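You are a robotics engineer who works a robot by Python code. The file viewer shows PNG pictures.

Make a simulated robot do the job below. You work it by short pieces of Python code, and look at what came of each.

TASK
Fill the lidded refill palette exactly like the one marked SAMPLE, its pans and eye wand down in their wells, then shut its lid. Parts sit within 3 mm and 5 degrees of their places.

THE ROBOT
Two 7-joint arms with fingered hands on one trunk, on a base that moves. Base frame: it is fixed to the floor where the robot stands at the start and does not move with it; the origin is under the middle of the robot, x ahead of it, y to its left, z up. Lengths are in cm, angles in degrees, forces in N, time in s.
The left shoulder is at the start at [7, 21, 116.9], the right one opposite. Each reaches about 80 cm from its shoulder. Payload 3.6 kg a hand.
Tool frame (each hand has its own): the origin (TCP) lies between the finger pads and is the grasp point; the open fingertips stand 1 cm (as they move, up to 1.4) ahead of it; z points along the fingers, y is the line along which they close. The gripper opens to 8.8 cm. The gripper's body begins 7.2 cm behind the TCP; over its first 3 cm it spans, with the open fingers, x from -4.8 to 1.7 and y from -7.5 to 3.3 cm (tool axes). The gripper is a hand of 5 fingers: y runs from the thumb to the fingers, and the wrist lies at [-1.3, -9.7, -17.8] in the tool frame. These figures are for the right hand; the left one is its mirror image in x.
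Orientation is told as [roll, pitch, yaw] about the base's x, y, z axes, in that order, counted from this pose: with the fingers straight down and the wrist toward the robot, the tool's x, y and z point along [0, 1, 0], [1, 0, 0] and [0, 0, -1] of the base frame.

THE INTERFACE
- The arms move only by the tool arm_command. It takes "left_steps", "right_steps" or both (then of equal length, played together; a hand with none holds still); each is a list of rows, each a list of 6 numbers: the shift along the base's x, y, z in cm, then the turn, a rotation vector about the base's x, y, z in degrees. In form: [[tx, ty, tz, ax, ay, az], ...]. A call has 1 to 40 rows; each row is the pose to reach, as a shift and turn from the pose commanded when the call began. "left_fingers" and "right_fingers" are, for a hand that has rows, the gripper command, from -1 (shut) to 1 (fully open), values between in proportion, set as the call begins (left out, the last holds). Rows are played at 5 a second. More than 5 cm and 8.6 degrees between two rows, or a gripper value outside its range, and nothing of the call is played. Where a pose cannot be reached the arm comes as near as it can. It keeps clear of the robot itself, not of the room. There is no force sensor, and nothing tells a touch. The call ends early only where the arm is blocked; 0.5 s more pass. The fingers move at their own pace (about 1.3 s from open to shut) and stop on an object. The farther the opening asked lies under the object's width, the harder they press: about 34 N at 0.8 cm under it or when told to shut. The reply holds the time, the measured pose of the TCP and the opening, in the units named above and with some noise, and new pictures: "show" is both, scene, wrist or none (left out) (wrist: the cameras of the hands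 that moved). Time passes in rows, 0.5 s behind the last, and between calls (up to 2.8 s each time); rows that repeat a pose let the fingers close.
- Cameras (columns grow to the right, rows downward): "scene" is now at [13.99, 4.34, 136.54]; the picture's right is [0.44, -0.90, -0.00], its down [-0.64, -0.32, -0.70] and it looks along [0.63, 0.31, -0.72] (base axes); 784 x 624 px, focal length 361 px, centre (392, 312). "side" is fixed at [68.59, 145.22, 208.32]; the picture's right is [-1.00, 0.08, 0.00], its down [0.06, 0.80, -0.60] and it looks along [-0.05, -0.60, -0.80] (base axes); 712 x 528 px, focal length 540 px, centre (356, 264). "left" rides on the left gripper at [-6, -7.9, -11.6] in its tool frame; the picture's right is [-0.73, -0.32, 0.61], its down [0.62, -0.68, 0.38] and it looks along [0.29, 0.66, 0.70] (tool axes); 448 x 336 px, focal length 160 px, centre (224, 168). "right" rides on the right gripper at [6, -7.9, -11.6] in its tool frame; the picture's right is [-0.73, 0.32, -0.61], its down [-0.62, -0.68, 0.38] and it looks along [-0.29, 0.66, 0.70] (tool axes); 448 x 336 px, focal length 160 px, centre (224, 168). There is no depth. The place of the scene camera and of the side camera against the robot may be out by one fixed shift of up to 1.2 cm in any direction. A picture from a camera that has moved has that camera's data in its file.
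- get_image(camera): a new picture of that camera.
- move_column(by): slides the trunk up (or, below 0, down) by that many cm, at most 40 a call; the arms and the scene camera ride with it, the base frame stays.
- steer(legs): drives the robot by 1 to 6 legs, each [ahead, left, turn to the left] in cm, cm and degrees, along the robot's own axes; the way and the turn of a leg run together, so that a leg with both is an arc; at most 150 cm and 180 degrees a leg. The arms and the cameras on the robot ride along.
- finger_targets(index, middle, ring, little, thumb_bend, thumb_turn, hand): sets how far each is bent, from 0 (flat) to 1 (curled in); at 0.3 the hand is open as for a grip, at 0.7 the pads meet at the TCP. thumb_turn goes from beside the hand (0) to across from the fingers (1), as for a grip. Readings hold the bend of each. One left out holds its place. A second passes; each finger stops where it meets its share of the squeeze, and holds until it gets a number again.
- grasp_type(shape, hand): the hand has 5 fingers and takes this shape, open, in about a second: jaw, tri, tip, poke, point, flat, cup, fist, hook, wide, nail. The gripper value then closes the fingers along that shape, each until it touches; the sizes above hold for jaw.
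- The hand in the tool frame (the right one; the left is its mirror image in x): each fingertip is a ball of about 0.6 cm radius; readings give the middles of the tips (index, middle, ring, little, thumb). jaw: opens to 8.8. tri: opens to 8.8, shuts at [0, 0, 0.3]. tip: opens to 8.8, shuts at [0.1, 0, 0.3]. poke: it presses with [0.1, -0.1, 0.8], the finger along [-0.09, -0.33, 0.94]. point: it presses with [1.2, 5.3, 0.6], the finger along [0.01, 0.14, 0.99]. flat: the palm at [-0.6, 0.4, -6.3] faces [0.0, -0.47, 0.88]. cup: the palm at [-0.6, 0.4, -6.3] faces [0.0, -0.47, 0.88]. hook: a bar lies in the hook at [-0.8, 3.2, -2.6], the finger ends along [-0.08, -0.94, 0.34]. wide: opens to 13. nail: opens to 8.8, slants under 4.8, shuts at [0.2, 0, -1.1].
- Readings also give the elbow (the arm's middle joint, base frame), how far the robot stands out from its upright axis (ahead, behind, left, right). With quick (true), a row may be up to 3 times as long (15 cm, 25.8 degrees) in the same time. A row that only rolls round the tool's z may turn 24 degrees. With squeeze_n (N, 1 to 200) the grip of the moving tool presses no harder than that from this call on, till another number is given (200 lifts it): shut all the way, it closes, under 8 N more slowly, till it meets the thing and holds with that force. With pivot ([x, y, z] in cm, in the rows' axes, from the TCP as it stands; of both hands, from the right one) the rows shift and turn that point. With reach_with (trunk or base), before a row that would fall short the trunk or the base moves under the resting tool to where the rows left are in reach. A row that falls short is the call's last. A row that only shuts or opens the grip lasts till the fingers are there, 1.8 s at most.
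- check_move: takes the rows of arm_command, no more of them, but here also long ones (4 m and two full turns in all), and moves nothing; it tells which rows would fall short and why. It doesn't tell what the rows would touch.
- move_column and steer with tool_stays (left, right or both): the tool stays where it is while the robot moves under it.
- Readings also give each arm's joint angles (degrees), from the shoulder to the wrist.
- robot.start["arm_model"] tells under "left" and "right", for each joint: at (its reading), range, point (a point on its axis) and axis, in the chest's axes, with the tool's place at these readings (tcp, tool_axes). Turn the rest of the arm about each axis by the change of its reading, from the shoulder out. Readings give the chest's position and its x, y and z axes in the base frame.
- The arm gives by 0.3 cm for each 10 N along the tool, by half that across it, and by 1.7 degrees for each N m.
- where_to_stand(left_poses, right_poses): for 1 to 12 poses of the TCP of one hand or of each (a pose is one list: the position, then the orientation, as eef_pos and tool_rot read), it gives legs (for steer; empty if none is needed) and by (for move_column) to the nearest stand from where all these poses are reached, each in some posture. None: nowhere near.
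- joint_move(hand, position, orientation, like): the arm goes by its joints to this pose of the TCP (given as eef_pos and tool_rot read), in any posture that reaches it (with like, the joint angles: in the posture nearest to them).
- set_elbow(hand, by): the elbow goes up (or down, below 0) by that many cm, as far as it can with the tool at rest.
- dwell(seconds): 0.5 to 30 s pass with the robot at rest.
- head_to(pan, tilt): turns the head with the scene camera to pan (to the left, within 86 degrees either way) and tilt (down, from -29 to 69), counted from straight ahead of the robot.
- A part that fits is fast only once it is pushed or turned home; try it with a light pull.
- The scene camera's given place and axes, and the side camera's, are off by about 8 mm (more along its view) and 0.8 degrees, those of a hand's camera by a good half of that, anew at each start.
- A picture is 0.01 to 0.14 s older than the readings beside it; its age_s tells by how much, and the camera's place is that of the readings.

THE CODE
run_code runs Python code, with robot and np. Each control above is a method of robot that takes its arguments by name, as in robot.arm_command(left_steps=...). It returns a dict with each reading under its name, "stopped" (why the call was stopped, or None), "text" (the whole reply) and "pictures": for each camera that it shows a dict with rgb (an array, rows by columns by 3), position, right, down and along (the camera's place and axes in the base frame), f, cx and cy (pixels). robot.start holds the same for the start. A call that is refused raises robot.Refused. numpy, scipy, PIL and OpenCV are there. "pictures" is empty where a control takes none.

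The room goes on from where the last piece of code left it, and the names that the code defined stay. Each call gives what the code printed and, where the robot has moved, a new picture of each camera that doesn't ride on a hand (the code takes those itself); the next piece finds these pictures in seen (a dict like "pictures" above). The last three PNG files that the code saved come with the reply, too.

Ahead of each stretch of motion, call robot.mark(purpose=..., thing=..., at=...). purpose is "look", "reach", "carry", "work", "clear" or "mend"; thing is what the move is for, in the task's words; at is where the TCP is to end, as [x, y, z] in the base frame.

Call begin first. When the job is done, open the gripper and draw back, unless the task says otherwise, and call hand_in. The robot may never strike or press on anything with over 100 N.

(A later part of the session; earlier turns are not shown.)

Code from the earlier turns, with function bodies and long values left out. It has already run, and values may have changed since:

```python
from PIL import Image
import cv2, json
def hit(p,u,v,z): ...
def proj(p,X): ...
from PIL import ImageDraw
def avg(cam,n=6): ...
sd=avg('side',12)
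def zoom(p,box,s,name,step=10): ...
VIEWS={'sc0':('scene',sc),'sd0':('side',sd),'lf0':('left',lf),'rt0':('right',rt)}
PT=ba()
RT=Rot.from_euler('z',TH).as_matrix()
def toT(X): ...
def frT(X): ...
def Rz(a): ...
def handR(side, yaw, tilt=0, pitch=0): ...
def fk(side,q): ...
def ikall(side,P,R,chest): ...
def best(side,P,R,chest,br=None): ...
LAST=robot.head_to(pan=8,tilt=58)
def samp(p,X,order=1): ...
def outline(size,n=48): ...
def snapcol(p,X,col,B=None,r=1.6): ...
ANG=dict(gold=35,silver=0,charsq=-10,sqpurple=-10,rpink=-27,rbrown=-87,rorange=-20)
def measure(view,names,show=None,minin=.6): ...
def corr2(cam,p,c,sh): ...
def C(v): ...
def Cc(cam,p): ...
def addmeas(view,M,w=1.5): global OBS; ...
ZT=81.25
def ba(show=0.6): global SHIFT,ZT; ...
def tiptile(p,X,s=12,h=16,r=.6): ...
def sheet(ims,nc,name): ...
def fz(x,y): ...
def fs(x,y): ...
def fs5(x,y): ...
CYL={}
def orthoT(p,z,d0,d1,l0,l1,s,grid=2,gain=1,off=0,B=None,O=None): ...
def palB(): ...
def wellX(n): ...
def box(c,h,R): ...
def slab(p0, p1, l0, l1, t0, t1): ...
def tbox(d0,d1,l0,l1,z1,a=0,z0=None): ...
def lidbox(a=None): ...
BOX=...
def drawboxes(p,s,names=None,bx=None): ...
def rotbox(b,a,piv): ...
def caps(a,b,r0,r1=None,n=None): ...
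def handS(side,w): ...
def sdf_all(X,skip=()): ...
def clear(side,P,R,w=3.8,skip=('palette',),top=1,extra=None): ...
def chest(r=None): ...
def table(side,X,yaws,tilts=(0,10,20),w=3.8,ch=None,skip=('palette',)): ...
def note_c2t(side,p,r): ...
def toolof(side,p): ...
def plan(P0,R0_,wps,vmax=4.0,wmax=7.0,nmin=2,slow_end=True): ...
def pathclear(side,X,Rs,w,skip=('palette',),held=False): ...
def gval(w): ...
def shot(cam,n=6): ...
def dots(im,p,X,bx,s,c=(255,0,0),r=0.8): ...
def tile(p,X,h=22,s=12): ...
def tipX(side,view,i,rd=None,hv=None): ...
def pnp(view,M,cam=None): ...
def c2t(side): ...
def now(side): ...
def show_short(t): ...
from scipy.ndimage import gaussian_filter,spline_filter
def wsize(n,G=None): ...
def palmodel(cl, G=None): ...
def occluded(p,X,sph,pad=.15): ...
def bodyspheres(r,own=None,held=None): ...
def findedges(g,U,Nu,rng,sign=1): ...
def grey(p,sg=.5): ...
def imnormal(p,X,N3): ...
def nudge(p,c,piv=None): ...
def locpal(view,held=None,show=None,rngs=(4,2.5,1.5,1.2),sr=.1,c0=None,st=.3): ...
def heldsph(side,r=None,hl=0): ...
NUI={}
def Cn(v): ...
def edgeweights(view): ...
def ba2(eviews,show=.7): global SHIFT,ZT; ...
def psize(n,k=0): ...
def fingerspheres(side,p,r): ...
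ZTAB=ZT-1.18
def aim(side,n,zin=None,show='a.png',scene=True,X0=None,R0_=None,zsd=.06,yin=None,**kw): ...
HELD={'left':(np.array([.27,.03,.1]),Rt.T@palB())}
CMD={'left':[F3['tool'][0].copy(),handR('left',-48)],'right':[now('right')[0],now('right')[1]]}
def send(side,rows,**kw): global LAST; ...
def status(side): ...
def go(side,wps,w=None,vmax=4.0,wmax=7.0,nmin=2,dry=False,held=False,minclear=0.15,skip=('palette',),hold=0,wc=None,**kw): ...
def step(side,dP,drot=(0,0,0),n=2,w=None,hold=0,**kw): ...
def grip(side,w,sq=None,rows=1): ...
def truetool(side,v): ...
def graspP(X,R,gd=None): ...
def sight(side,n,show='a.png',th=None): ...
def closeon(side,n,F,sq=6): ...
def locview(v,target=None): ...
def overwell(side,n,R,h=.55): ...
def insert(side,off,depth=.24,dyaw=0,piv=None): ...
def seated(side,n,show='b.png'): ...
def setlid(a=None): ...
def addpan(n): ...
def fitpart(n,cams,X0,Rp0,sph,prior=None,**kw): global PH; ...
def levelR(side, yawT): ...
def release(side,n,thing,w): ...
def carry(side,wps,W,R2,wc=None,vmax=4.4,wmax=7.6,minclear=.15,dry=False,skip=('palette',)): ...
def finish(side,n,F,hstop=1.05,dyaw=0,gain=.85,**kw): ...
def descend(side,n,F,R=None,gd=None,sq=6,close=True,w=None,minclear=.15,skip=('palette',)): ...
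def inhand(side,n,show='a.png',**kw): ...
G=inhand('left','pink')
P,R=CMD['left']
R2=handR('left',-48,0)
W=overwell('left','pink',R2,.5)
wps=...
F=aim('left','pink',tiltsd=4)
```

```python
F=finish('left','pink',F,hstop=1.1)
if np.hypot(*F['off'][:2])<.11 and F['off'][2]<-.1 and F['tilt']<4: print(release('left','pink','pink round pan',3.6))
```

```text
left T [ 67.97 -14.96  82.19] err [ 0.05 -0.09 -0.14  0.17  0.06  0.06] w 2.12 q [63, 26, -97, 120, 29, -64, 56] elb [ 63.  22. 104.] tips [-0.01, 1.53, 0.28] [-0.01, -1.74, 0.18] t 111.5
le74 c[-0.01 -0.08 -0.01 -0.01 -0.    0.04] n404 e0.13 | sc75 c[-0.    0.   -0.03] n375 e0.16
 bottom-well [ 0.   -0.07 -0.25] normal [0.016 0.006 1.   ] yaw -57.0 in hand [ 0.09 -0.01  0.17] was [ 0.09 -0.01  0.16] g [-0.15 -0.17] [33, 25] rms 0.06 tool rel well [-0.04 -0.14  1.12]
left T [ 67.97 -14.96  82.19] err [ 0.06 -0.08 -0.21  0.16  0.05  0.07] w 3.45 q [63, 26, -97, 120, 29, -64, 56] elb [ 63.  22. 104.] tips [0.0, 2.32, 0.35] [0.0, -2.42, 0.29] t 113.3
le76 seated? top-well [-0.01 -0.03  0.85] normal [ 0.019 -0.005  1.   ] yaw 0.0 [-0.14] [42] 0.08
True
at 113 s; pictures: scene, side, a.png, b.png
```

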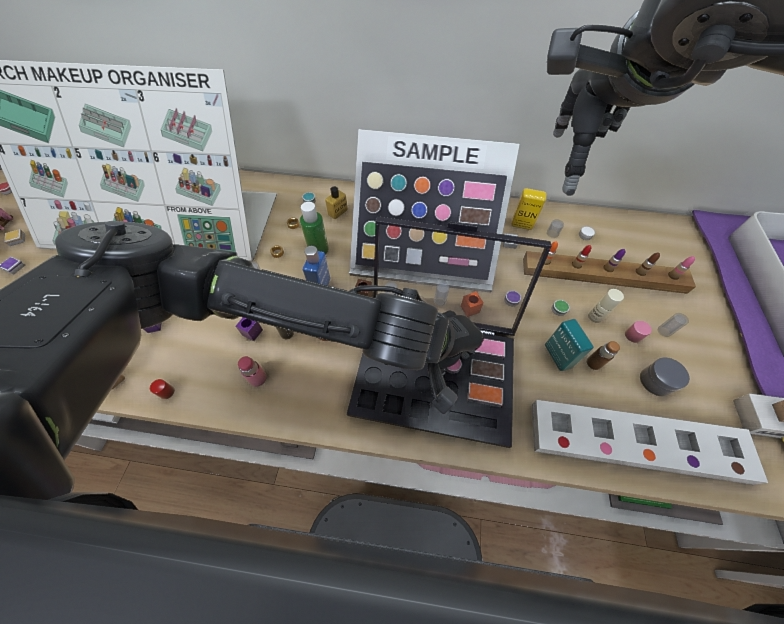

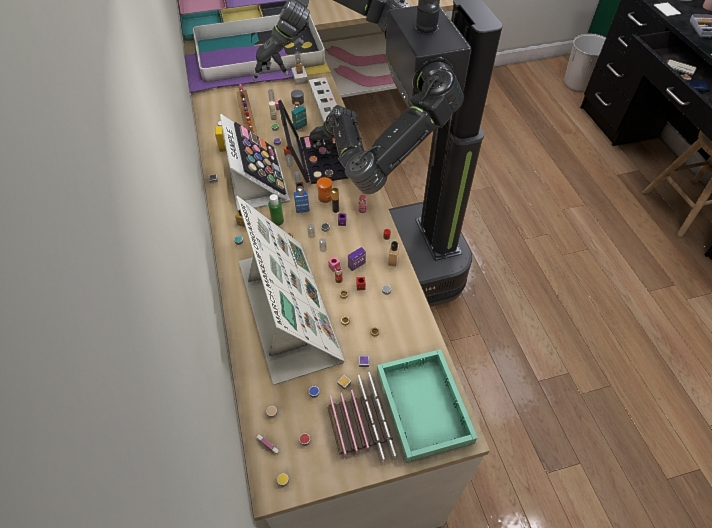

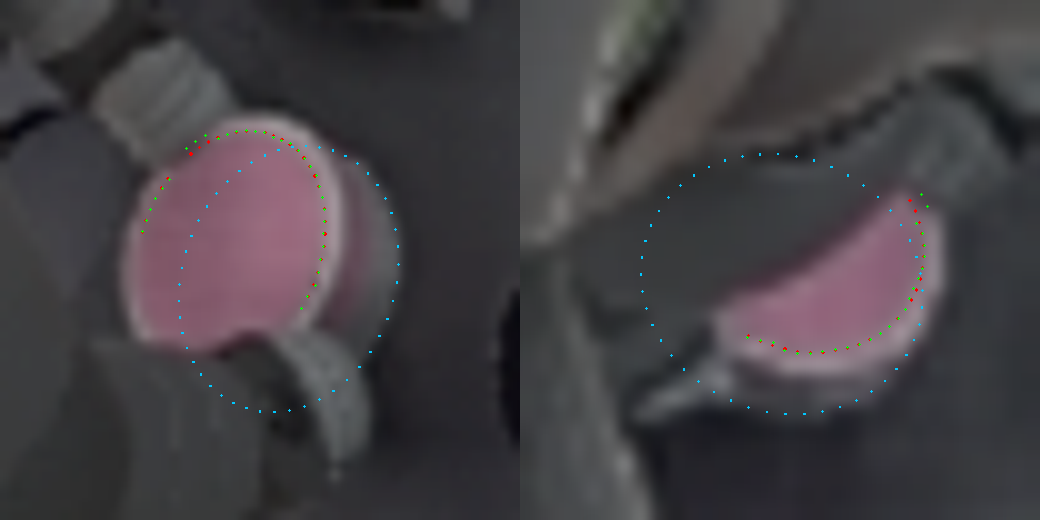

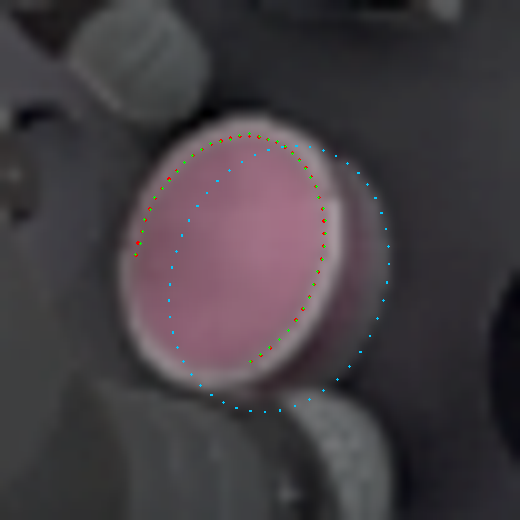

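```python
def armS(side,q,ch=None):
    cp,cR=ch or chest();_,_,pts,axs=fk(side,q);pts=pts@cR.T+cp;axs=axs@cR.T
    return np.vstack([caps(pts[5]-axs[5]*2.2,pts[5]+axs[5]*2.2,4.2),caps(pts[5],pts[3],4.2,4.8),caps(pts[3],pts[1],6.2,5.5)])
def armclear(side,q,ch=None):
    S=armS(side,q,ch);D=sdf_all(S[:,:3]);return min((round(float((d-S[:,3]).min()),1),n) for n,d in D.items())
def nearq(side,P,R,q0,ch=None):
    q,m=ikall(side,P,R,ch or chest())
    if not len(q): return None
    return q[(np.abs(q-q0)*[1,1,1,1,.5,.5,.3]).sum(1).argmin()]
for n in('teal','purple','green','white','silver','charsq'): print(n,toT(PT[n]).round(2))
print('teal');table('left',PT['teal']-[0,0,.3],range(-45,31,15),(0,8,16))
print('place');table('left',wellX('teal')+[0,0,.7],range(-60,-29,5),(0,8,16),3.5)
print('purple');table('right',PT['purple']-[0,0,.3],range(30,121,15),(-10,0,10,20))
print('place');table('right',wellX('purple')+[0,0,.7],range(25,66,10),(0,10,20),3.5)
print('green');table('right',PT['green']-[0,0,.3],range(0,121,15),(0,10))
print('white');table('right',PT['white']-[0,0,.3],range(-15,91,15),(0,10))
```

```text
teal [102.04  17.22  81.29]
purple [ 82.28 -24.78  81.3 ]
green [ 81.52 -32.89  81.29]
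white [100.26 -39.91  81.3 ]
silver [ 95.98 -24.8   81.3 ]
charsq [106.51 -11.74  81.25]
teal
  t 0 -45:-4.8march/wr[-1] -30:-3.9march/wr[-1] -15:-1.4march/wr[30] 0:1.1march/wr[39] 15:1.8sample/ca[41] 30:0.3sample/ca[35]
  t 8 -45:-3.9march/wr[-1] -30:-1.4march/wr[30] -15:0.7greenb/ca[39] 0:2.3sample/ca[41] 15:-0.1sample/ca[37] 30:0.1sample/ca[26]
  t 16 -45:-1.7march/wr[33] -30:-0.7greenb/ca[42] -15:-0.3greenb/ca[44] 0:0.5sample/ca[39] 15:-1.0sample/ca[32] 30:-0.1sample/wr[-1]
place
  t 0 -60:0.0lidgla/cu[27] -55:0.1lidgla/cu[26] -50:0.2lidgla/cu[25] -45:0.4lidgla/cu[24] -40:0.5lidgla/cu[23] -35:0.6lidB/in[22] -30:0.5lidB/in[22]
  t 8 -60:0.3w_crea/th[24] -55:0.5w_crea/th[23] -50:0.7w_crea/th[22] -45:0.8lidB/in[22] -40:0.7lidB/in[22] -35:0.6lidB/in[21] -30:0.5lidB/in[18]
  t 16 -60:0.3w_crea/th[21] -55:0.5w_oran/in[21] -50:0.7w_oran/in[21] -45:0.8lidB/in[20] -40:0.7lidB/in[17] -35:0.6lidB/in[14] -30:0.5lidB/in[13]
purple
  t -10 30:1.4lip1/pa[43] 45:1.4sample/in[49] 60:1.0sample/in[43] 75:0.9sample/in[35] 90:1.1sample/cu[25] 105:0.4sample/cu[16] 120:0.5sample/cu[7]
  t 0 30:-0.1lidgla/fl[38] 45:0.9lidgla/fl[43] 60:1.0sample/in[47] 75:0.9sample/in[42] 90:1.3sample/in[36] 105:1.2sample/cu[27] 120:1.1sample/cu[18]
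  t 10 30:-1.8lidR/fl[33] 45:-0.7lidgla/pa[37] 60:0.0lidgla/pa[41] 75:0.6lidgla/pa[47] 90:1.1lidgla/pa[43] 105:1.1lidgla/pa[35] 120:0.9lidgla/pa[26]
  t 20 30:-2.4lidR/fl[25] 45:-1.9lidR/pa[33] 60:-1.4lidgla/pa[36] 75:-0.8lidgla/pa[40] 90:-0.2lidgla/pa[46] 105:0.0lidgla/pa[43] 120:-0.1lidgla/pa[33]
place
  t 0 25:0.1w_pink/th[19] 35:0.5lidgla/cu[20] 45:0.2lidgla/cu[21] 55:0.0lidgla/cu[24] 65:-0.1w_rpin/th[27]
  t 10 25:0.1w_pink/th[14] 35:0.5w_pink/th[18] 45:0.4w_rpin/th[19] 55:0.1w_rpin/th[20] 65:-0.1w_rpin/th[22]
  t 20 25:0.1w_pink/th[8] 35:0.4w_pink/th[11] 45:0.4w_rpin/th[16] 55:0.1w_rpin/th[17] 65:-0.1w_rpin/th[18]
green
  t 0 0:0.7tube/cu[30] 15:1.0tube/cu[35] 30:1.6tube/cu[38] 45:1.9tube/th[44] 60:1.5tube/th[46] 75:1.3tube/th[40] 90:1.2tube/th[31] 105:1.4tube/th[22] 120:1.8tube/th[14]
  t 10 0:1.4tube/cu[21] 15:1.6tube/cu[30] 30:2.0tube/cu[34] 45:2.4tube/th[37] 60:1.9tube/th[42] 75:1.6tube/th[47] 90:1.2tube/th[40] 105:1.0tube/th[29] 120:1.0tube/th[21]
white
  t 0 -15:3.9lip3/fl[41] 0:3.9lip3/fl[47] 15:4.2cap5/in[42] 30:3.5cap5/in[27] 45:2.9cap5/in[-1] 60:2.4cap5/in[-1] 75:2.1cap5/in[-1] 90:2.1cap5/in[-1]
  t 10 -15:4.3cap5/th[35] 0:3.6lip1/ca[42] 15:3.6lip2/ca[47] 30:3.2cap5/in[44] 45:2.6cap5/in[32] 60:2.2cap5/in[-1] 75:2.0cap5/in[-1] 90:2.2cap5/in[-1]
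at 113 s; pictures: none, as the robot has not moved
```

```python
robot.mark(purpose='reach',thing='teal round pan',at=PT['teal'].round(1).tolist())
P,R=CMD['left'];R2=handR('left',0,6);G=graspP(PT['teal'],R2)
wps=[(P+[0,0,3],R),(frT([70,-5,90]),handR('left',-46,2)),(frT([75,11,95]),handR('left',-26,4)),(frT([89,17,95.5]),handR('left',-5,6)),(G+frT([-1,0,10]),R2),(G+[0,0,6],R2),(G+[0,0,2.4],R2)]
go('left',wps,w=3.9,minclear=.1,vmax=4.4,wmax=8)
print(armclear('left',LAST['left_joint angles']))
F=sight('left','teal')
zoom(VIEWS[F['view']][1],(0,0,448,336),3,'c.png',20)
```

```text
rows 18 clear ((0.58, 'w_rbrown', 'index'), '0/50') 
left T [102.18  17.31  83.62] err [ 0.14  0.12 -0.1   0.04  0.22 -0.04] w 3.77 q [73, 28, -86, 47, 59, -44, 29] elb [ 65.  23. 109.] tips [0.04, 2.44, 0.39] [0.04, -2.59, 0.3] t 118.2
(2.6, 'march')
le77 c [0.03 0.01 0.03 0.   0.   0.  ] lm 0 | part T [102.05  17.26  81.3 ] moved [0.01 0.04 0.  ] yaw 0.0 [-0.18] [60] 0.05 | tool-cmd [ 0.14  0.12 -0.1 ]
at 118 s; pictures: scene, side, a.png, c.png
```

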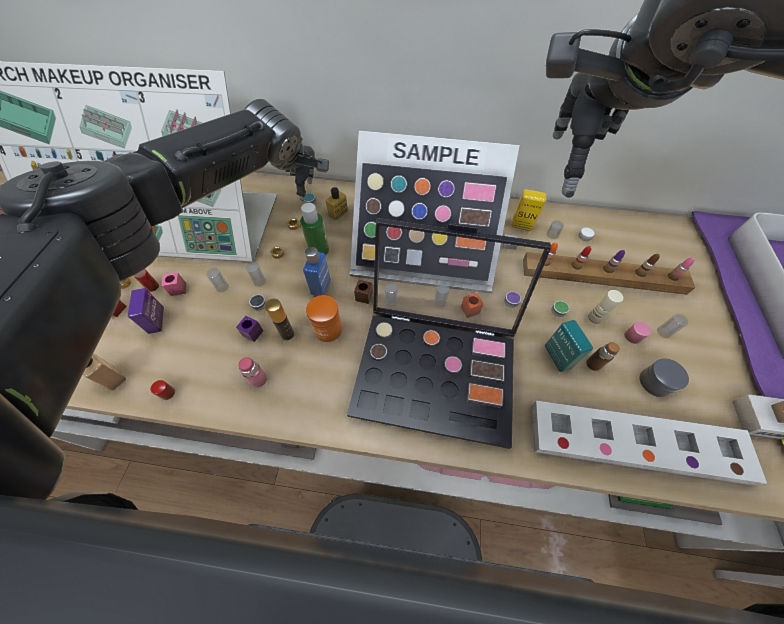

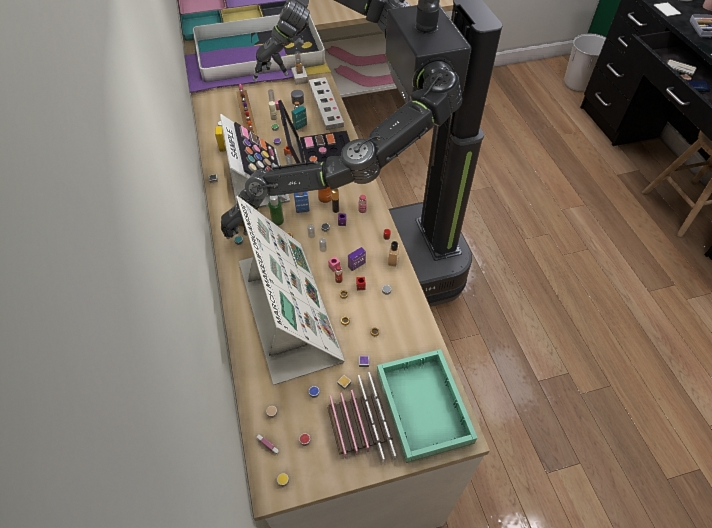

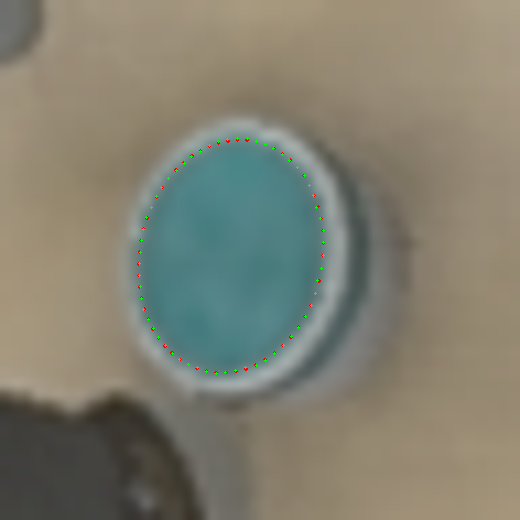

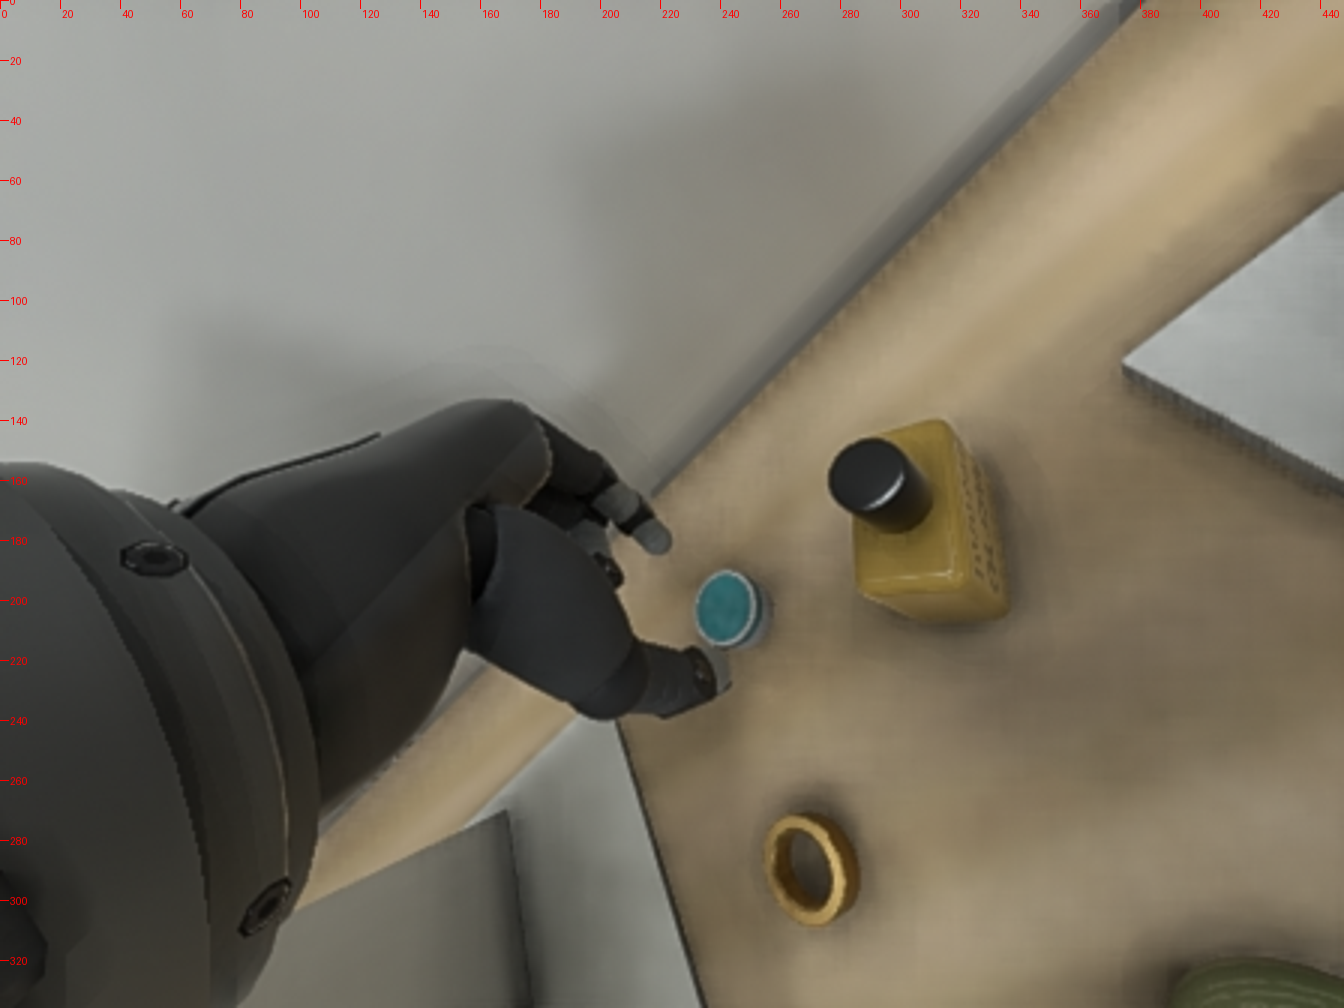

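```python
VT=F['view']
descend('left','teal',F,gd=.30)
assert 1.6<LAST['left_width']<2.7 and HELD['left'][0][2]<.22
robot.mark(purpose='carry',thing='teal round pan',at=(wellX('teal')+[0,0,.9]).round(1).tolist())
P,R=CMD['left'];R2=handR('left',-46,6);HELD['left']=(HELD['left'][0],R.T@RT);W=overwell('left','teal',R2,.5)
wps=[(P+[0,0,5],R),(P+frT([-1,0,10.5]),R),(frT([89,17,95.5]),handR('left',-5,6)),(frT([75,10,94]),handR('left',-28,6)),(frT([70.5,-2,90]),handR('left',-44,6)),(W+frT([-.5,0,3.5]),R2)]
carry('left',wps,W,R2)
F=aim('left','teal',tiltsd=4);HELD['left']=F['hand']
```

```text
rows 4 clear ((2.28, 'greenbottle', 'cam'), '49/50') 
left T [102.13  17.08  81.26] err [ 0.18 -0.06 -0.13  0.09  0.09 -0.1 ] w 3.77 q [71, 26, -86, 44, 58, -42, 28] elb [ 65.  22. 108.] tips [0.04, 2.44, 0.39] [0.04, -2.59, 0.3] t 119.5
left T [102.12  17.09  81.27] err [ 0.17 -0.05 -0.12  0.09  0.09 -0.09] w 1.99 q [71, 26, -86, 44, 58, -42, 28] elb [ 65.  22. 108.] tips [-0.01, 1.51, 0.34] [-0.09, -1.81, 0.3] t 121.1
le78 c [-0.04 -0.01  0.04  0.    0.    0.  ] lm 0 in hand [ 0.21 -0.16  0.  ] tilt 1.1 [-0.17] [30] 0.04 tool-cmd [ 0.17 -0.05 -0.12]
rows 20 clear ((0.86, 'lidglass', 'curled'), '50/51') 
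left T [72.29 -7.5  82.55] err [ 0.12  0.03 -0.18  0.02  0.12 -0.03] w 1.94 q [66, 38, -98, 122, 30, -60, 51] elb [ 61.  27. 106.] tips [-0.01, 1.51, 0.34] [-0.09, -1.81, 0.3] t 126.1
le79 c[ 0.04 -0.13  0.02 -0.02 -0.02  0.07] n474 e0.13 | sc80 c[ 0.    0.01 -0.05] n583 e0.14
 bottom-well [ 0.09 -0.08  0.3 ] normal [0.028 0.027 0.999] yaw -43.1 in hand [ 0.27 -0.13  0.02] was [ 0.21 -0.16  0.  ] g [-0.17 -0.17] [33, 16, 29, 17] rms 0.08 tool rel well [ 0.04 -0.33  1.49]
at 126 s; pictures: scene, side, b.png, a.png
```

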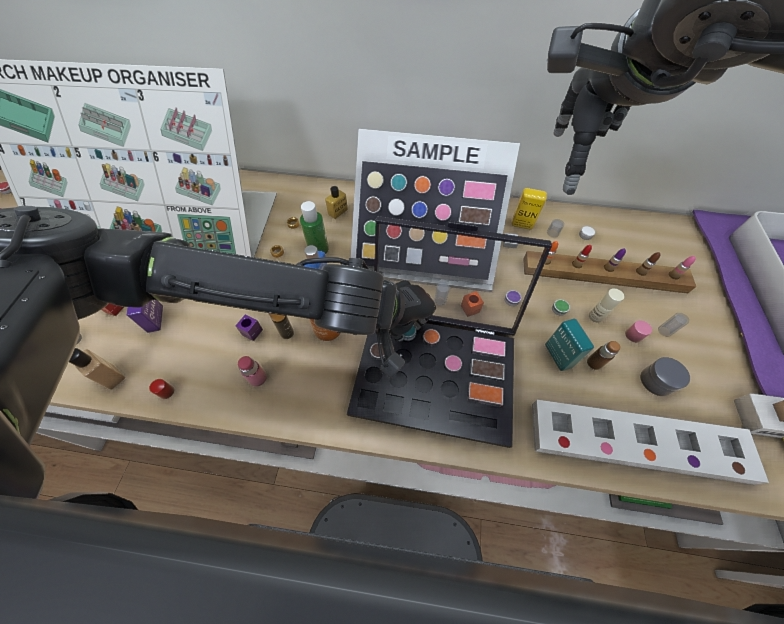

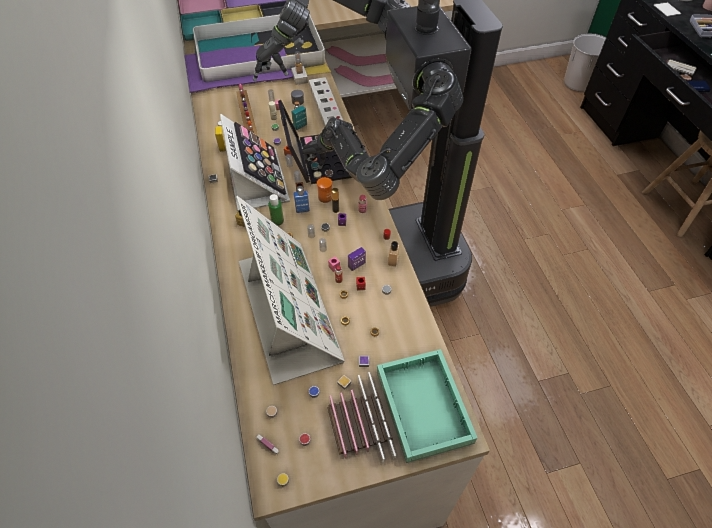

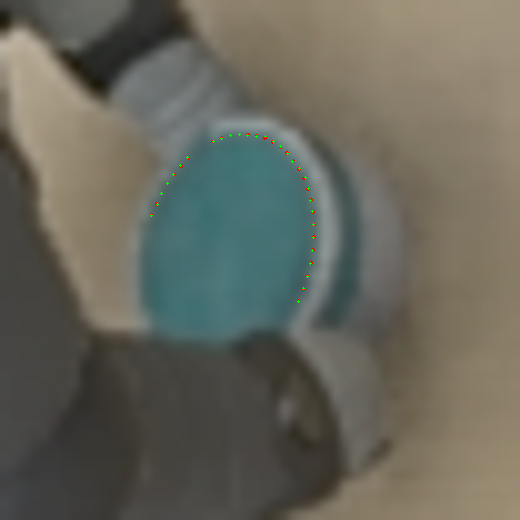

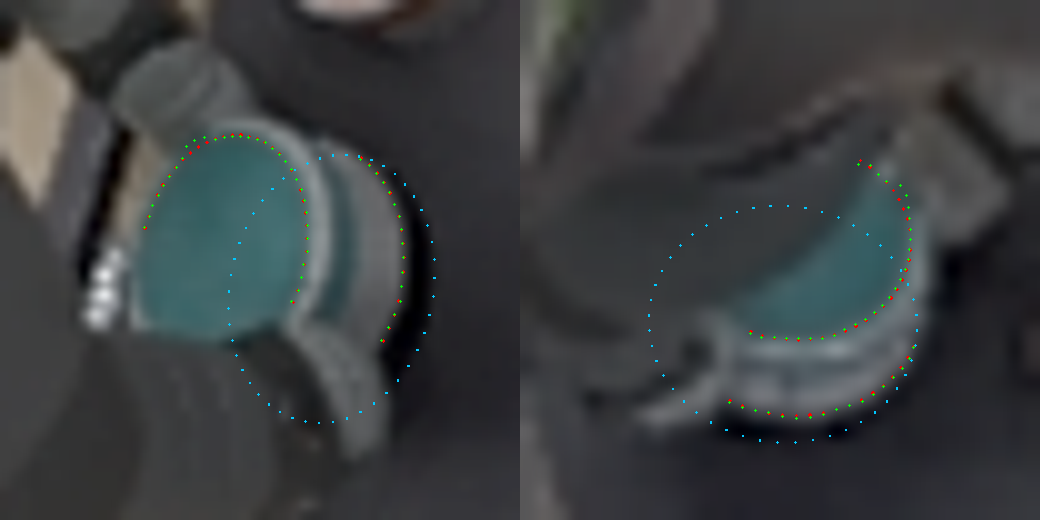

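```python
F=finish('left','teal',F,hstop=1.02)
if np.hypot(*F['off'][:2])<.11 and F['off'][2]<-.06 and F['tilt']<4: print(release('left','teal','teal round pan',3.5))
```

```text
left T [72.13 -7.45 82.19] err [ 0.03  0.02 -0.07  0.03  0.09 -0.04] w 1.93 q [66, 38, -98, 122, 29, -60, 51] elb [ 61.  28. 106.] tips [-0.01, 1.51, 0.34] [-0.09, -1.81, 0.3] t 127.1
le81 c[ 0.02  0.01 -0.04 -0.05 -0.03  0.08] n463 e0.14 | sc82 c[ 0.01  0.01 -0.05] n576 e0.14
 bottom-well [-0.02  0.05 -0.16] normal [0.027 0.015 1.   ] yaw -43.1 in hand [ 0.29 -0.12  0.04] was [ 0.27 -0.13  0.02] g [-0.16 -0.16] [29, 27] rms 0.06 tool rel well [-0.09 -0.22  1.05]
left T [72.09 -7.43 82.23] err [-0.01  0.04 -0.09  0.02  0.12 -0.04] w 3.33 q [66, 38, -98, 122, 29, -60, 51] elb [ 61.  27. 106.] tips [0.01, 2.45, 0.44] [0.0, -2.41, 0.33] t 128.9
le83 seated? top-well [0.   0.05 0.79] normal [-0.002  0.01   1.   ] yaw 0.0 [-0.19] [42] 0.06
True
at 129 s; pictures: scene, side, a.png, b.png
```

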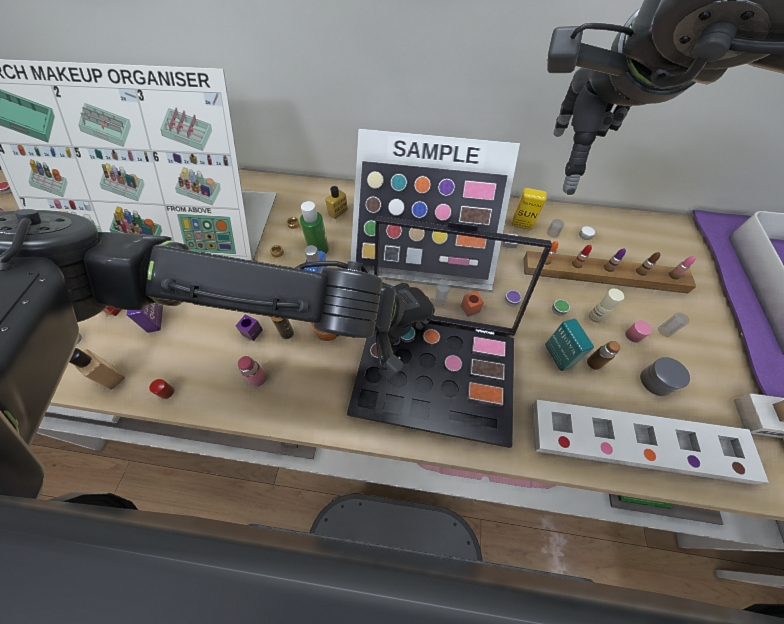

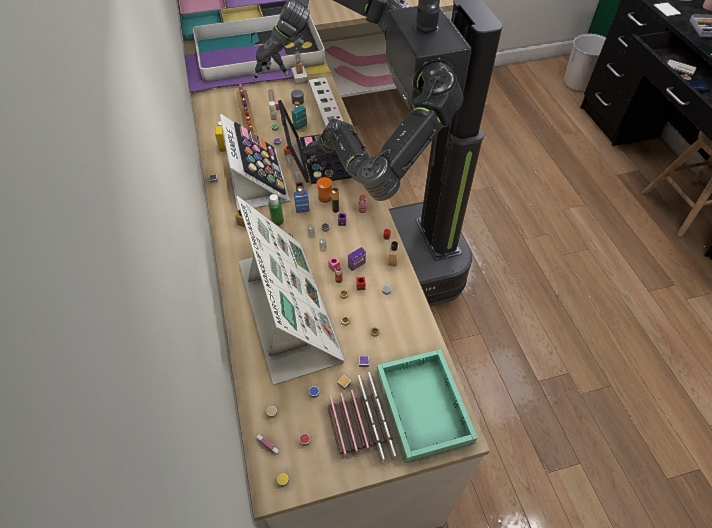

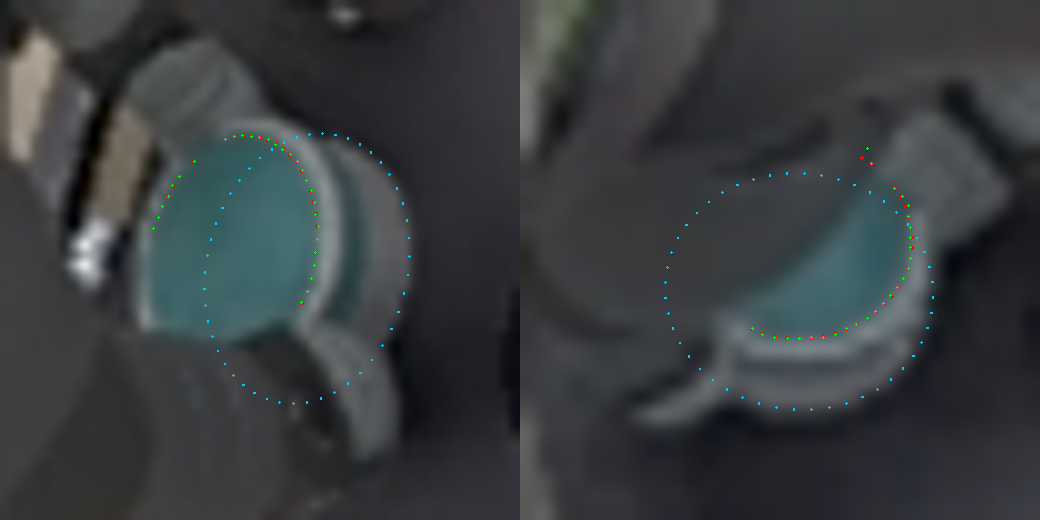

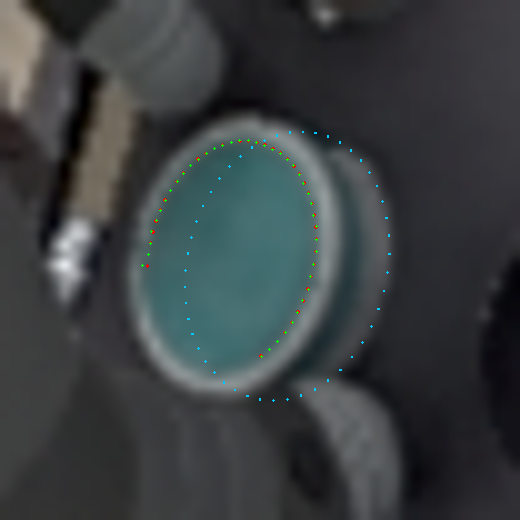

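```python
p=Cn(VT)
for q in [(1135,3),(900,250),(660,492),(322,822)]: print('edge',toT(hit(p,q[0]/3,q[1]/3,ZTAB)).round(2))
for z in(80.4,80.6): print('stand base corner',toT(hit(p,1122/3,360/3,z)).round(2),toT(hit(p,1344/3,192/3,z)).round(2))
print('march base',toT(hit(p,612/3,690/3,80.4)).round(2),toT(hit(p,705/3,1005/3,80.4)).round(2))
print('ring',toT(hit(p,808/3,868/3,80.8)).round(2),'bottle',[toT(hit(p,a/3,b/3,z)).round(1) for a,b,z in[(868,475,86.1),(940,422,84),(970,588,84),(860,595,84),(1008,612,80.1)]])
sdn=avg('side',10)
q=dict(sd);q['rgb']=((sd['rgb'].astype(float)-60)*1.8).clip(0,255).astype(np.uint8)
zoom(q,(120,0,340,528),2.2,'a.png',20)
zoom(VIEWS['sc0'][1],(0,250,220,460),5,'b.png',20)
zoom(sdn,(195,140,300,235),11,'c.png',10)
```

```text
edge [109.79  -4.3   80.12]
edge [109.56   4.61  80.12]
edge [109.7   18.29  80.12]
edge [111.01  59.43  80.12]
stand base corner [100.75   4.54  80.4 ] [100.71  -0.16  80.4 ]
stand base corner [100.66   4.61  80.6 ] [ 1.0062e+02 -2.0000e-02  8.0600e+01]
march base [102.92  24.33  80.4 ] [92.96 23.88 80.4 ]
ring [94.66 18.59 80.8 ] bottle [array([99.4, 10.5, 86.1]), array([100.6,   8.7,  84. ]), array([97.3, 10.6, 84. ]), array([98.4, 12.5, 84. ]), array([97.4, 10.6, 80.1])]
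at 129 s; pictures: a.png, b.png, c.png
```

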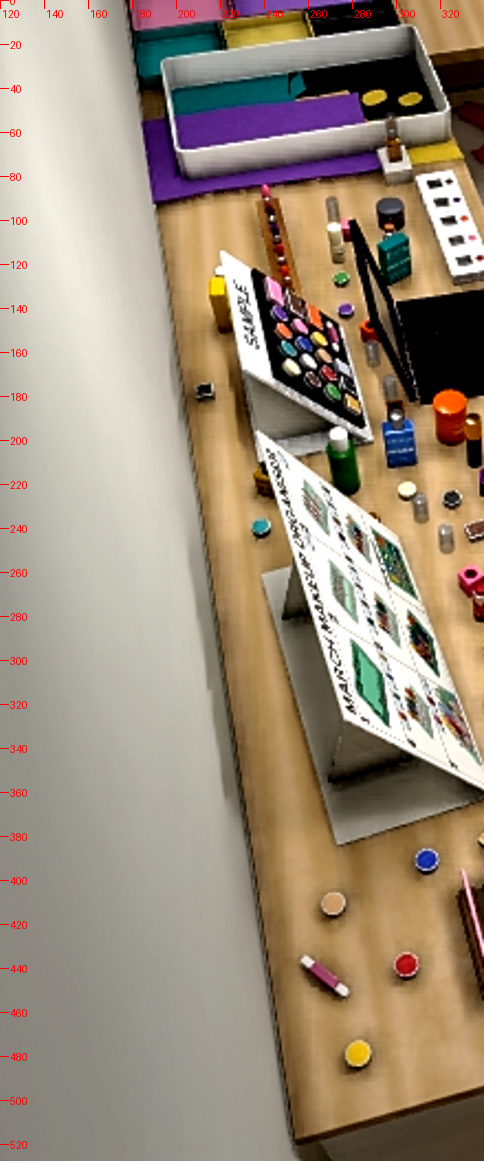

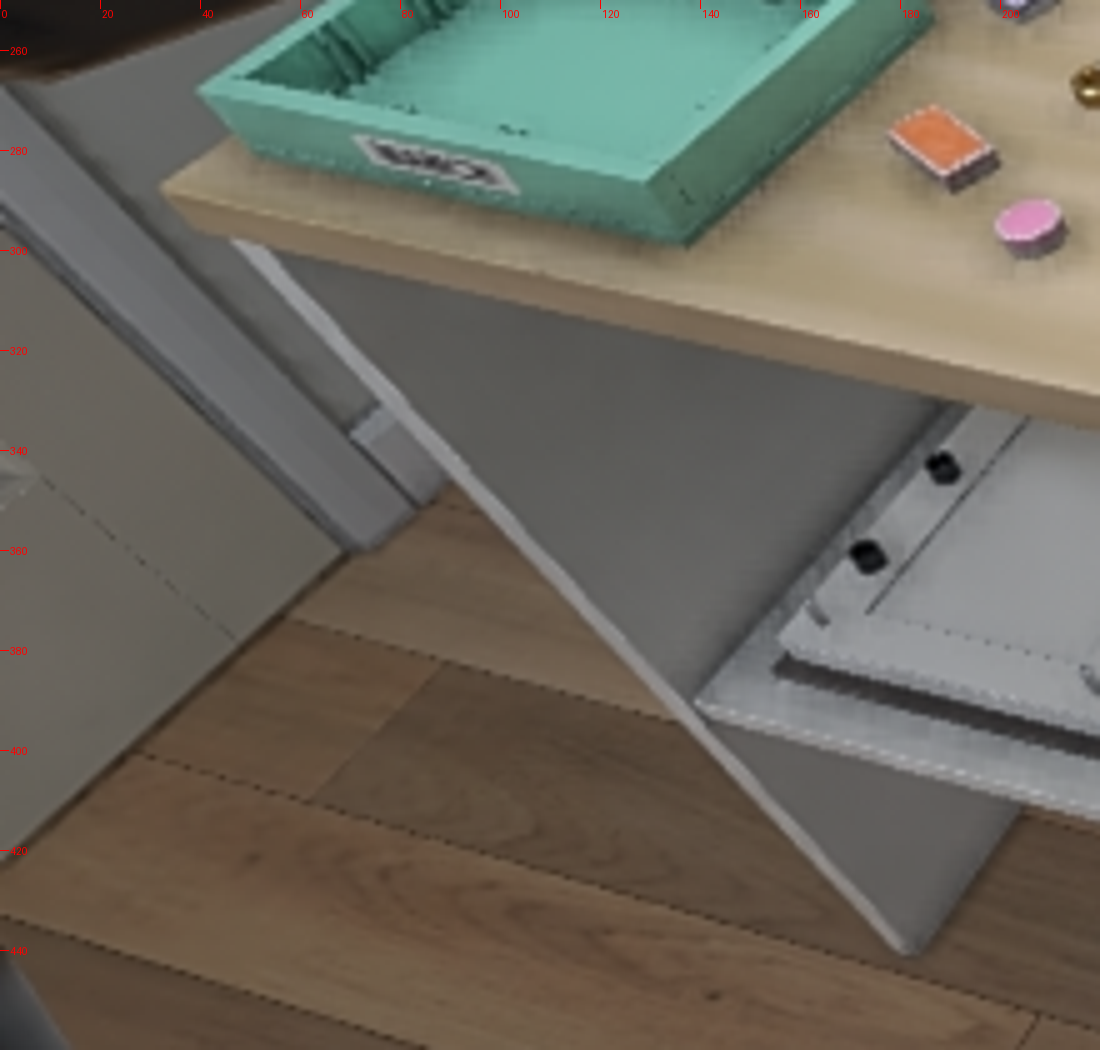

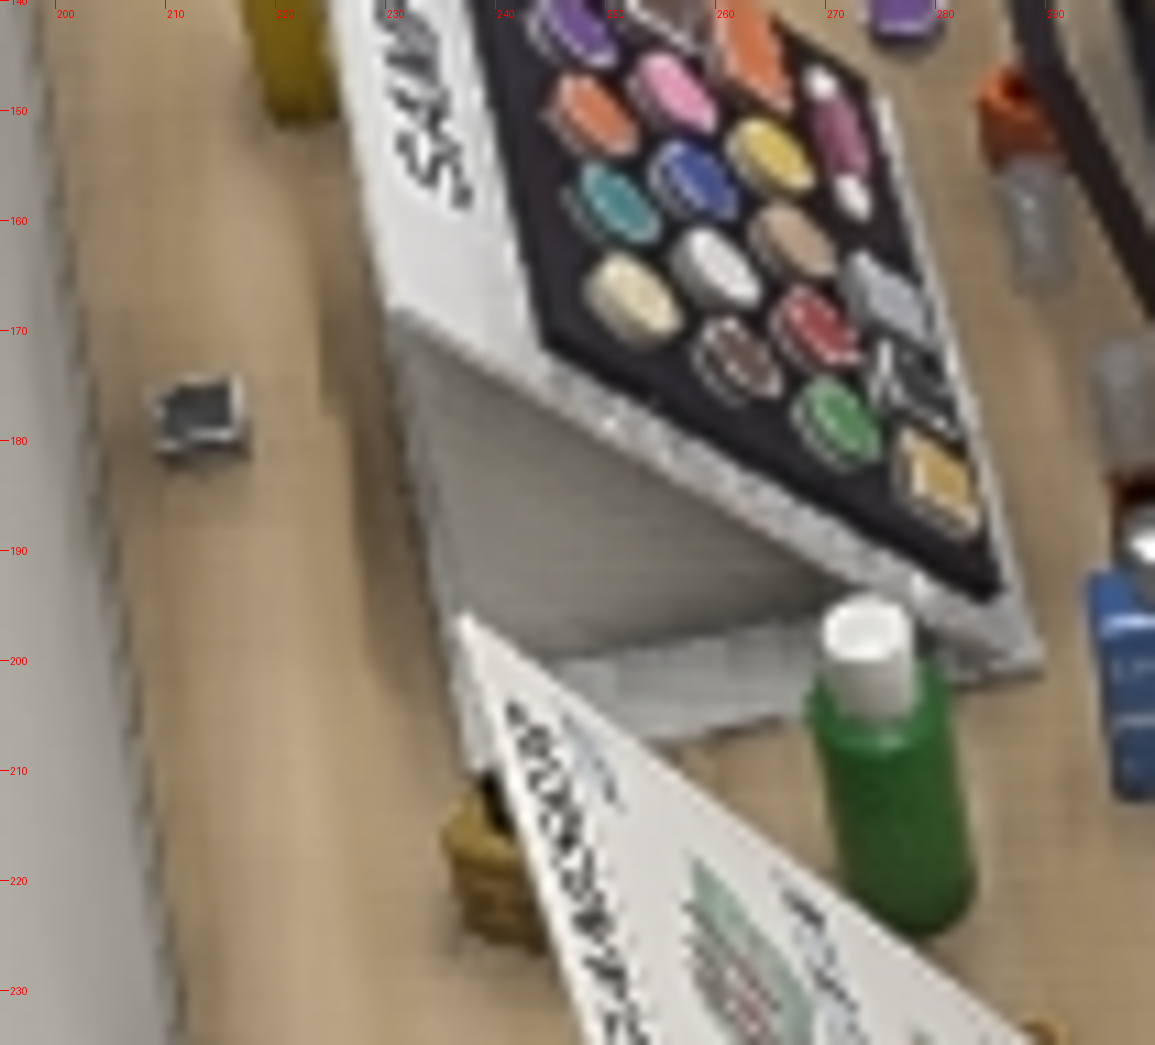

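```python
def wallimg(p,d,l0=-30,l1=65,z0=78,z1=112,s=8):
    ls=l1-(np.arange(int((l1-l0)*s))+.5)/s;zs=z1-(np.arange(int((z1-z0)*s))+.5)/s
    X=np.stack(np.broadcast_arrays(d,ls[None,:],zs[:,None]),-1)@RT.T;uv=proj(p,X).astype(np.float32)-.5
    g=gaussian_filter(p['rgb'].astype(np.float32).mean(-1),.7);return cv2.remap(g,uv[...,0],uv[...,1],cv2.INTER_LINEAR)
NUI.setdefault('sd2',np.zeros(6))
ims=[]
for vv,(lo,hi) in(('sc2',(110,165)),('lf2',(130,205)),('rt2',(150,215)),(VT,(115,175)),('sd2',(110,185))):
    for d in(110.5,114):
        I=wallimg(Cn(vv),d);im=Image.fromarray(((I-lo)/(hi-lo)*255).clip(0,255).astype(np.uint8)).convert('RGB');D=ImageDraw.Draw(im)
        for l in range(-20,61,10):
            for z in(80,90,100,110): D.ellipse([(65-l)*8-1,(112-z)*8-1,(65-l)*8+1,(112-z)*8+1],fill=(255,0,0))
        D.text((4,4),f'{vv} d={d}',fill=(0,0,255));ims.append(im)
sheet(ims,2,'a.png')
```

```text
at 129 s; pictures: a.png
```

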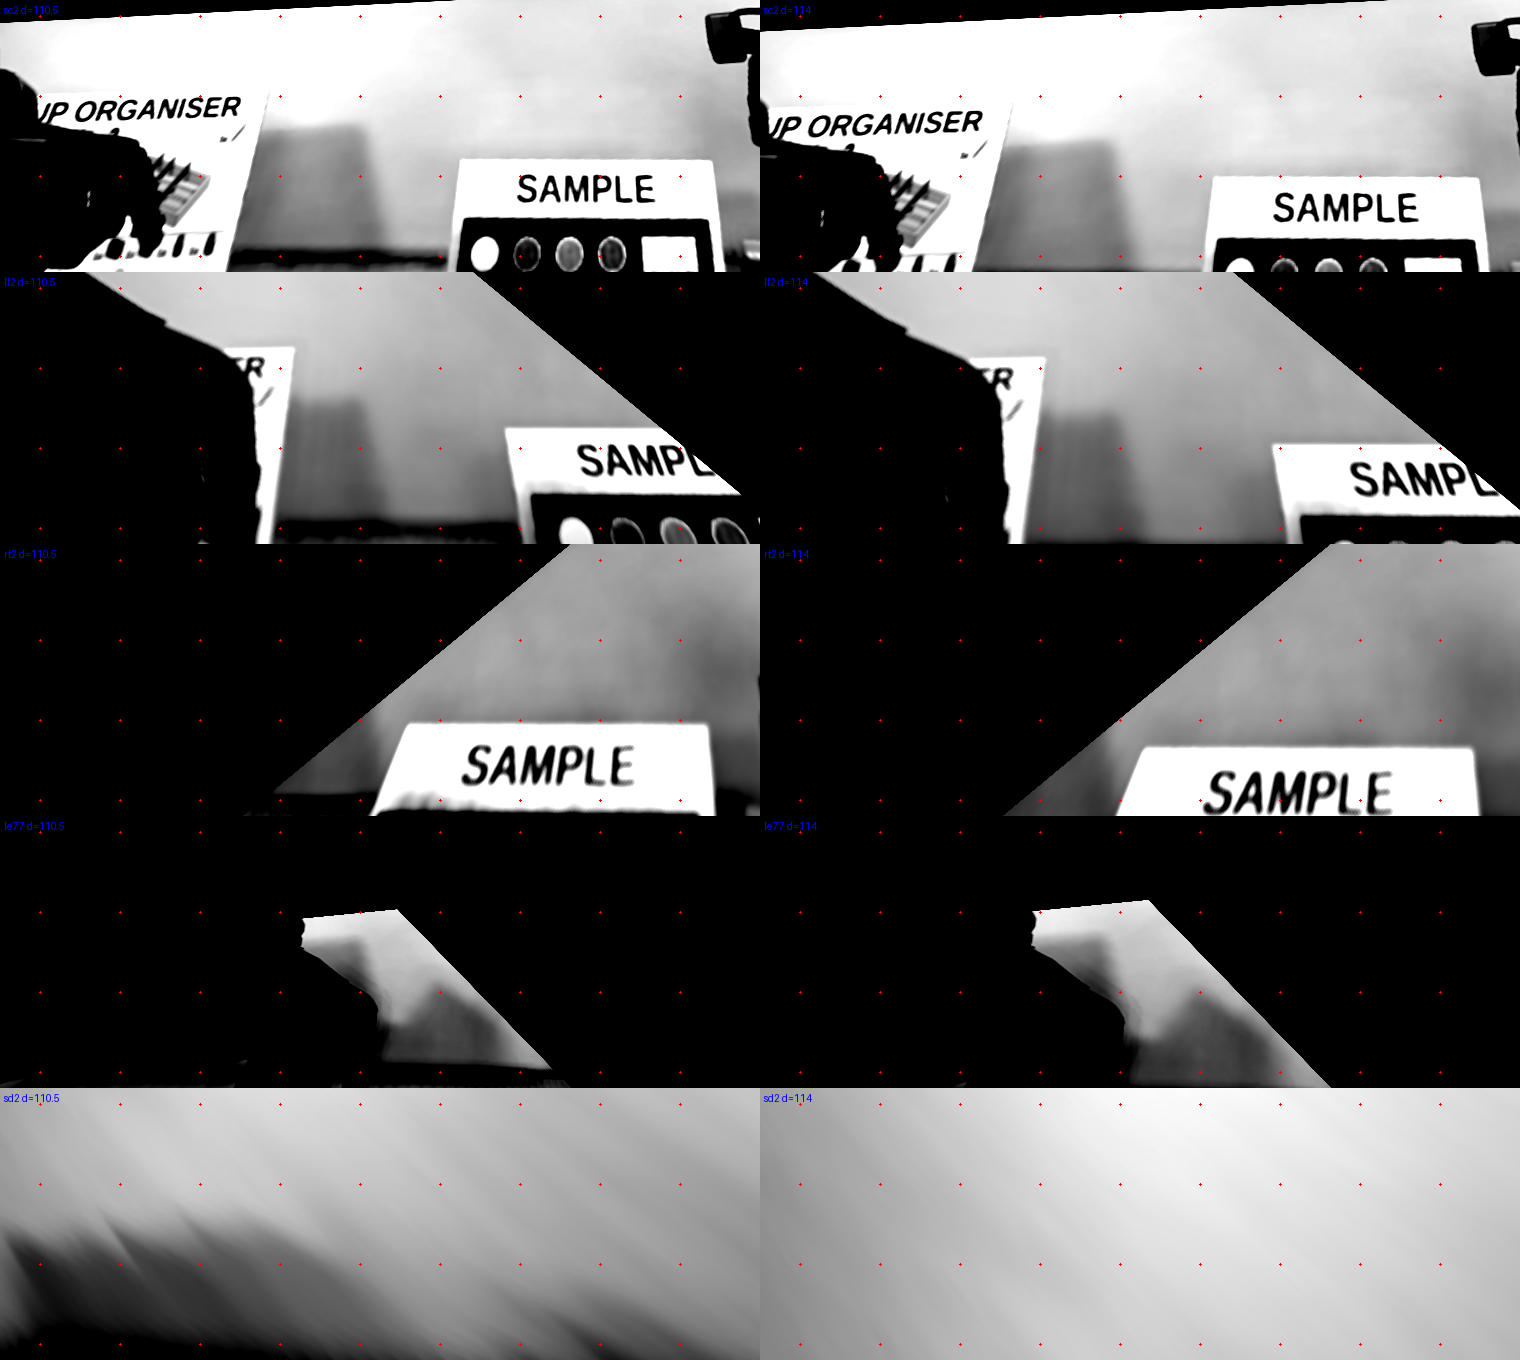

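```python
BOX['wall']=tbox(109.85,120,-100,120,200);BOX['samplebase']=tbox(83.6,100.7,-21.1,4.8,80.6);BOX.pop('samplerib',None)
for i,(a,b) in enumerate(zip(np.arange(86,99.6,1.5),np.arange(87.5,101,1.5))): BOX[f'rib{i}']=tbox(a,min(b,99.6),-16.2,-.1,min(98,80.6+(min(b,99.6)-84.2)*1.182-1))
CYL['yelbottle']=(99.4,10.5,86.2,.9);BOX['yelbody']=tbox(97.5,101.3,9.3,11.7,84.1,-30)
ANG['silver']=1
im=orthoT(Cn('rt2'),ZT,86,106,-36,-16,36,2);im2=orthoT(Cn('le11'),ZT,86,106,-36,-16,36,2);sheet([im,im2],2,'a.png')
def both(side,X,y,t=0):
    R=handR(side,y,t);P=X-R@[0,0,.45];o=[]
    for b in(-1,1):
        q,m=best(side,P,R,chest(),b);o.append(f'{m:.0f} {None if q is None else q.round().astype(int).tolist()}')
    return o
for n,X,y,t in[('purple pick',PT['purple'],88,4),('purple put',wellX('purple')+[0,0,1],38,4),('white pick',PT['white'],10,0),('white put',wellX('white')+[0,0,1],42,0),('silver put',wellX('silver')+[0,0,1],87,0),('silver put',wellX('silver')+[0,0,1],-3,0),('green pick',PT['green'],45,0),('green put',wellX('green')+[0,0,1],42,0)]: print(n,both('right',X,y,t))
print('silver');table('right',PT['silver']-[0,0,.3],[-20,-10,0,10,20,70,80,90,100,110],(-10,0,10,20),3.4)
```

```text
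purple pick ['39 [78, 45, -104, 86, 117, -42, -66]', '39 [78, 45, -104, 86, -63, 42, 114]']
purple put ['19 [90, 34, -125, 125, 25, -52, 82]', '11 [65, 42, -98, 125, -153, 62, -122]']
white pick ['45 [76, 34, -99, 47, 90, -32, 5]', '18 [87, -5, 129, 47, 105, 39, 107]']
white put ['21 [90, 20, -125, 123, 26, -54, 91]', '11 [75, 27, -110, 123, -153, 61, -106]']
silver put ['14 [94, 29, -132, 130, 35, -25, 44]', '14 [94, 29, -132, 130, -145, 25, -136]']
silver put ['5 [107, -16, -139, 134, 47, -76, 166]', '5 [109, -18, -140, 134, -133, 74, -12]']
green pick ['44 [75, 61, -102, 100, 80, -30, -4]', '14 [20, 42, -22, 100, -120, 67, 158]']
green put ['21 [91, 8, -126, 123, 26, -60, 101]', '11 [89, 10, -124, 123, -153, 61, -82]']
silver
  t -10 -20:0.6lidT/wr[34] -10:0.6sun/in[38] 0:0.5sun/cu[43] 10:-0.1sun/pa[47] 20:-0.8sun/pa[48] 70:-1.3sun/pa[-1] 80:-1.1sun/pa[-1] 90:-0.7sun/pa[-1] 100:-0.3sun/pa[-1] 110:-0.0sun/pa[-1]
  t 0 -20:0.4sun/in[27] -10:0.4sun/in[31] 0:0.5sun/cu[37] 10:0.2sun/pa[42] 20:-0.3sun/pa[45] 70:-0.6sun/pa[28] 80:-0.3sun/cu[-1] 90:-0.1sun/cu[-1] 100:0.1sun/cu[-1] 110:0.5sun/cu[-1]
  t 10 -20:-0.9sample/pa[21] -10:-0.3sample/pa[26] 0:0.1sample/pa[30] 10:0.5sun/cu[34] 20:0.3sun/pa[40] 70:-0.1sun/cu[42] 80:0.4sun/cu[34] 90:0.6sun/cu[23] 100:0.8sun/cu[-1] 110:0.9sun/cu[-1]
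  t 20 -20:-2.9sample/fl[17] -10:-2.0sample/fl[20] 0:-1.7sample/pa[24] 10:-1.1sample/pa[28] 20:-0.7sample/pa[34] 70:0.6sample/pa[50] 80:0.6sample/pa[46] 90:0.8sample/pa[37] 100:1.0sample/in[27] 110:1.1sample/in[13]
at 129 s; pictures: a.png
```

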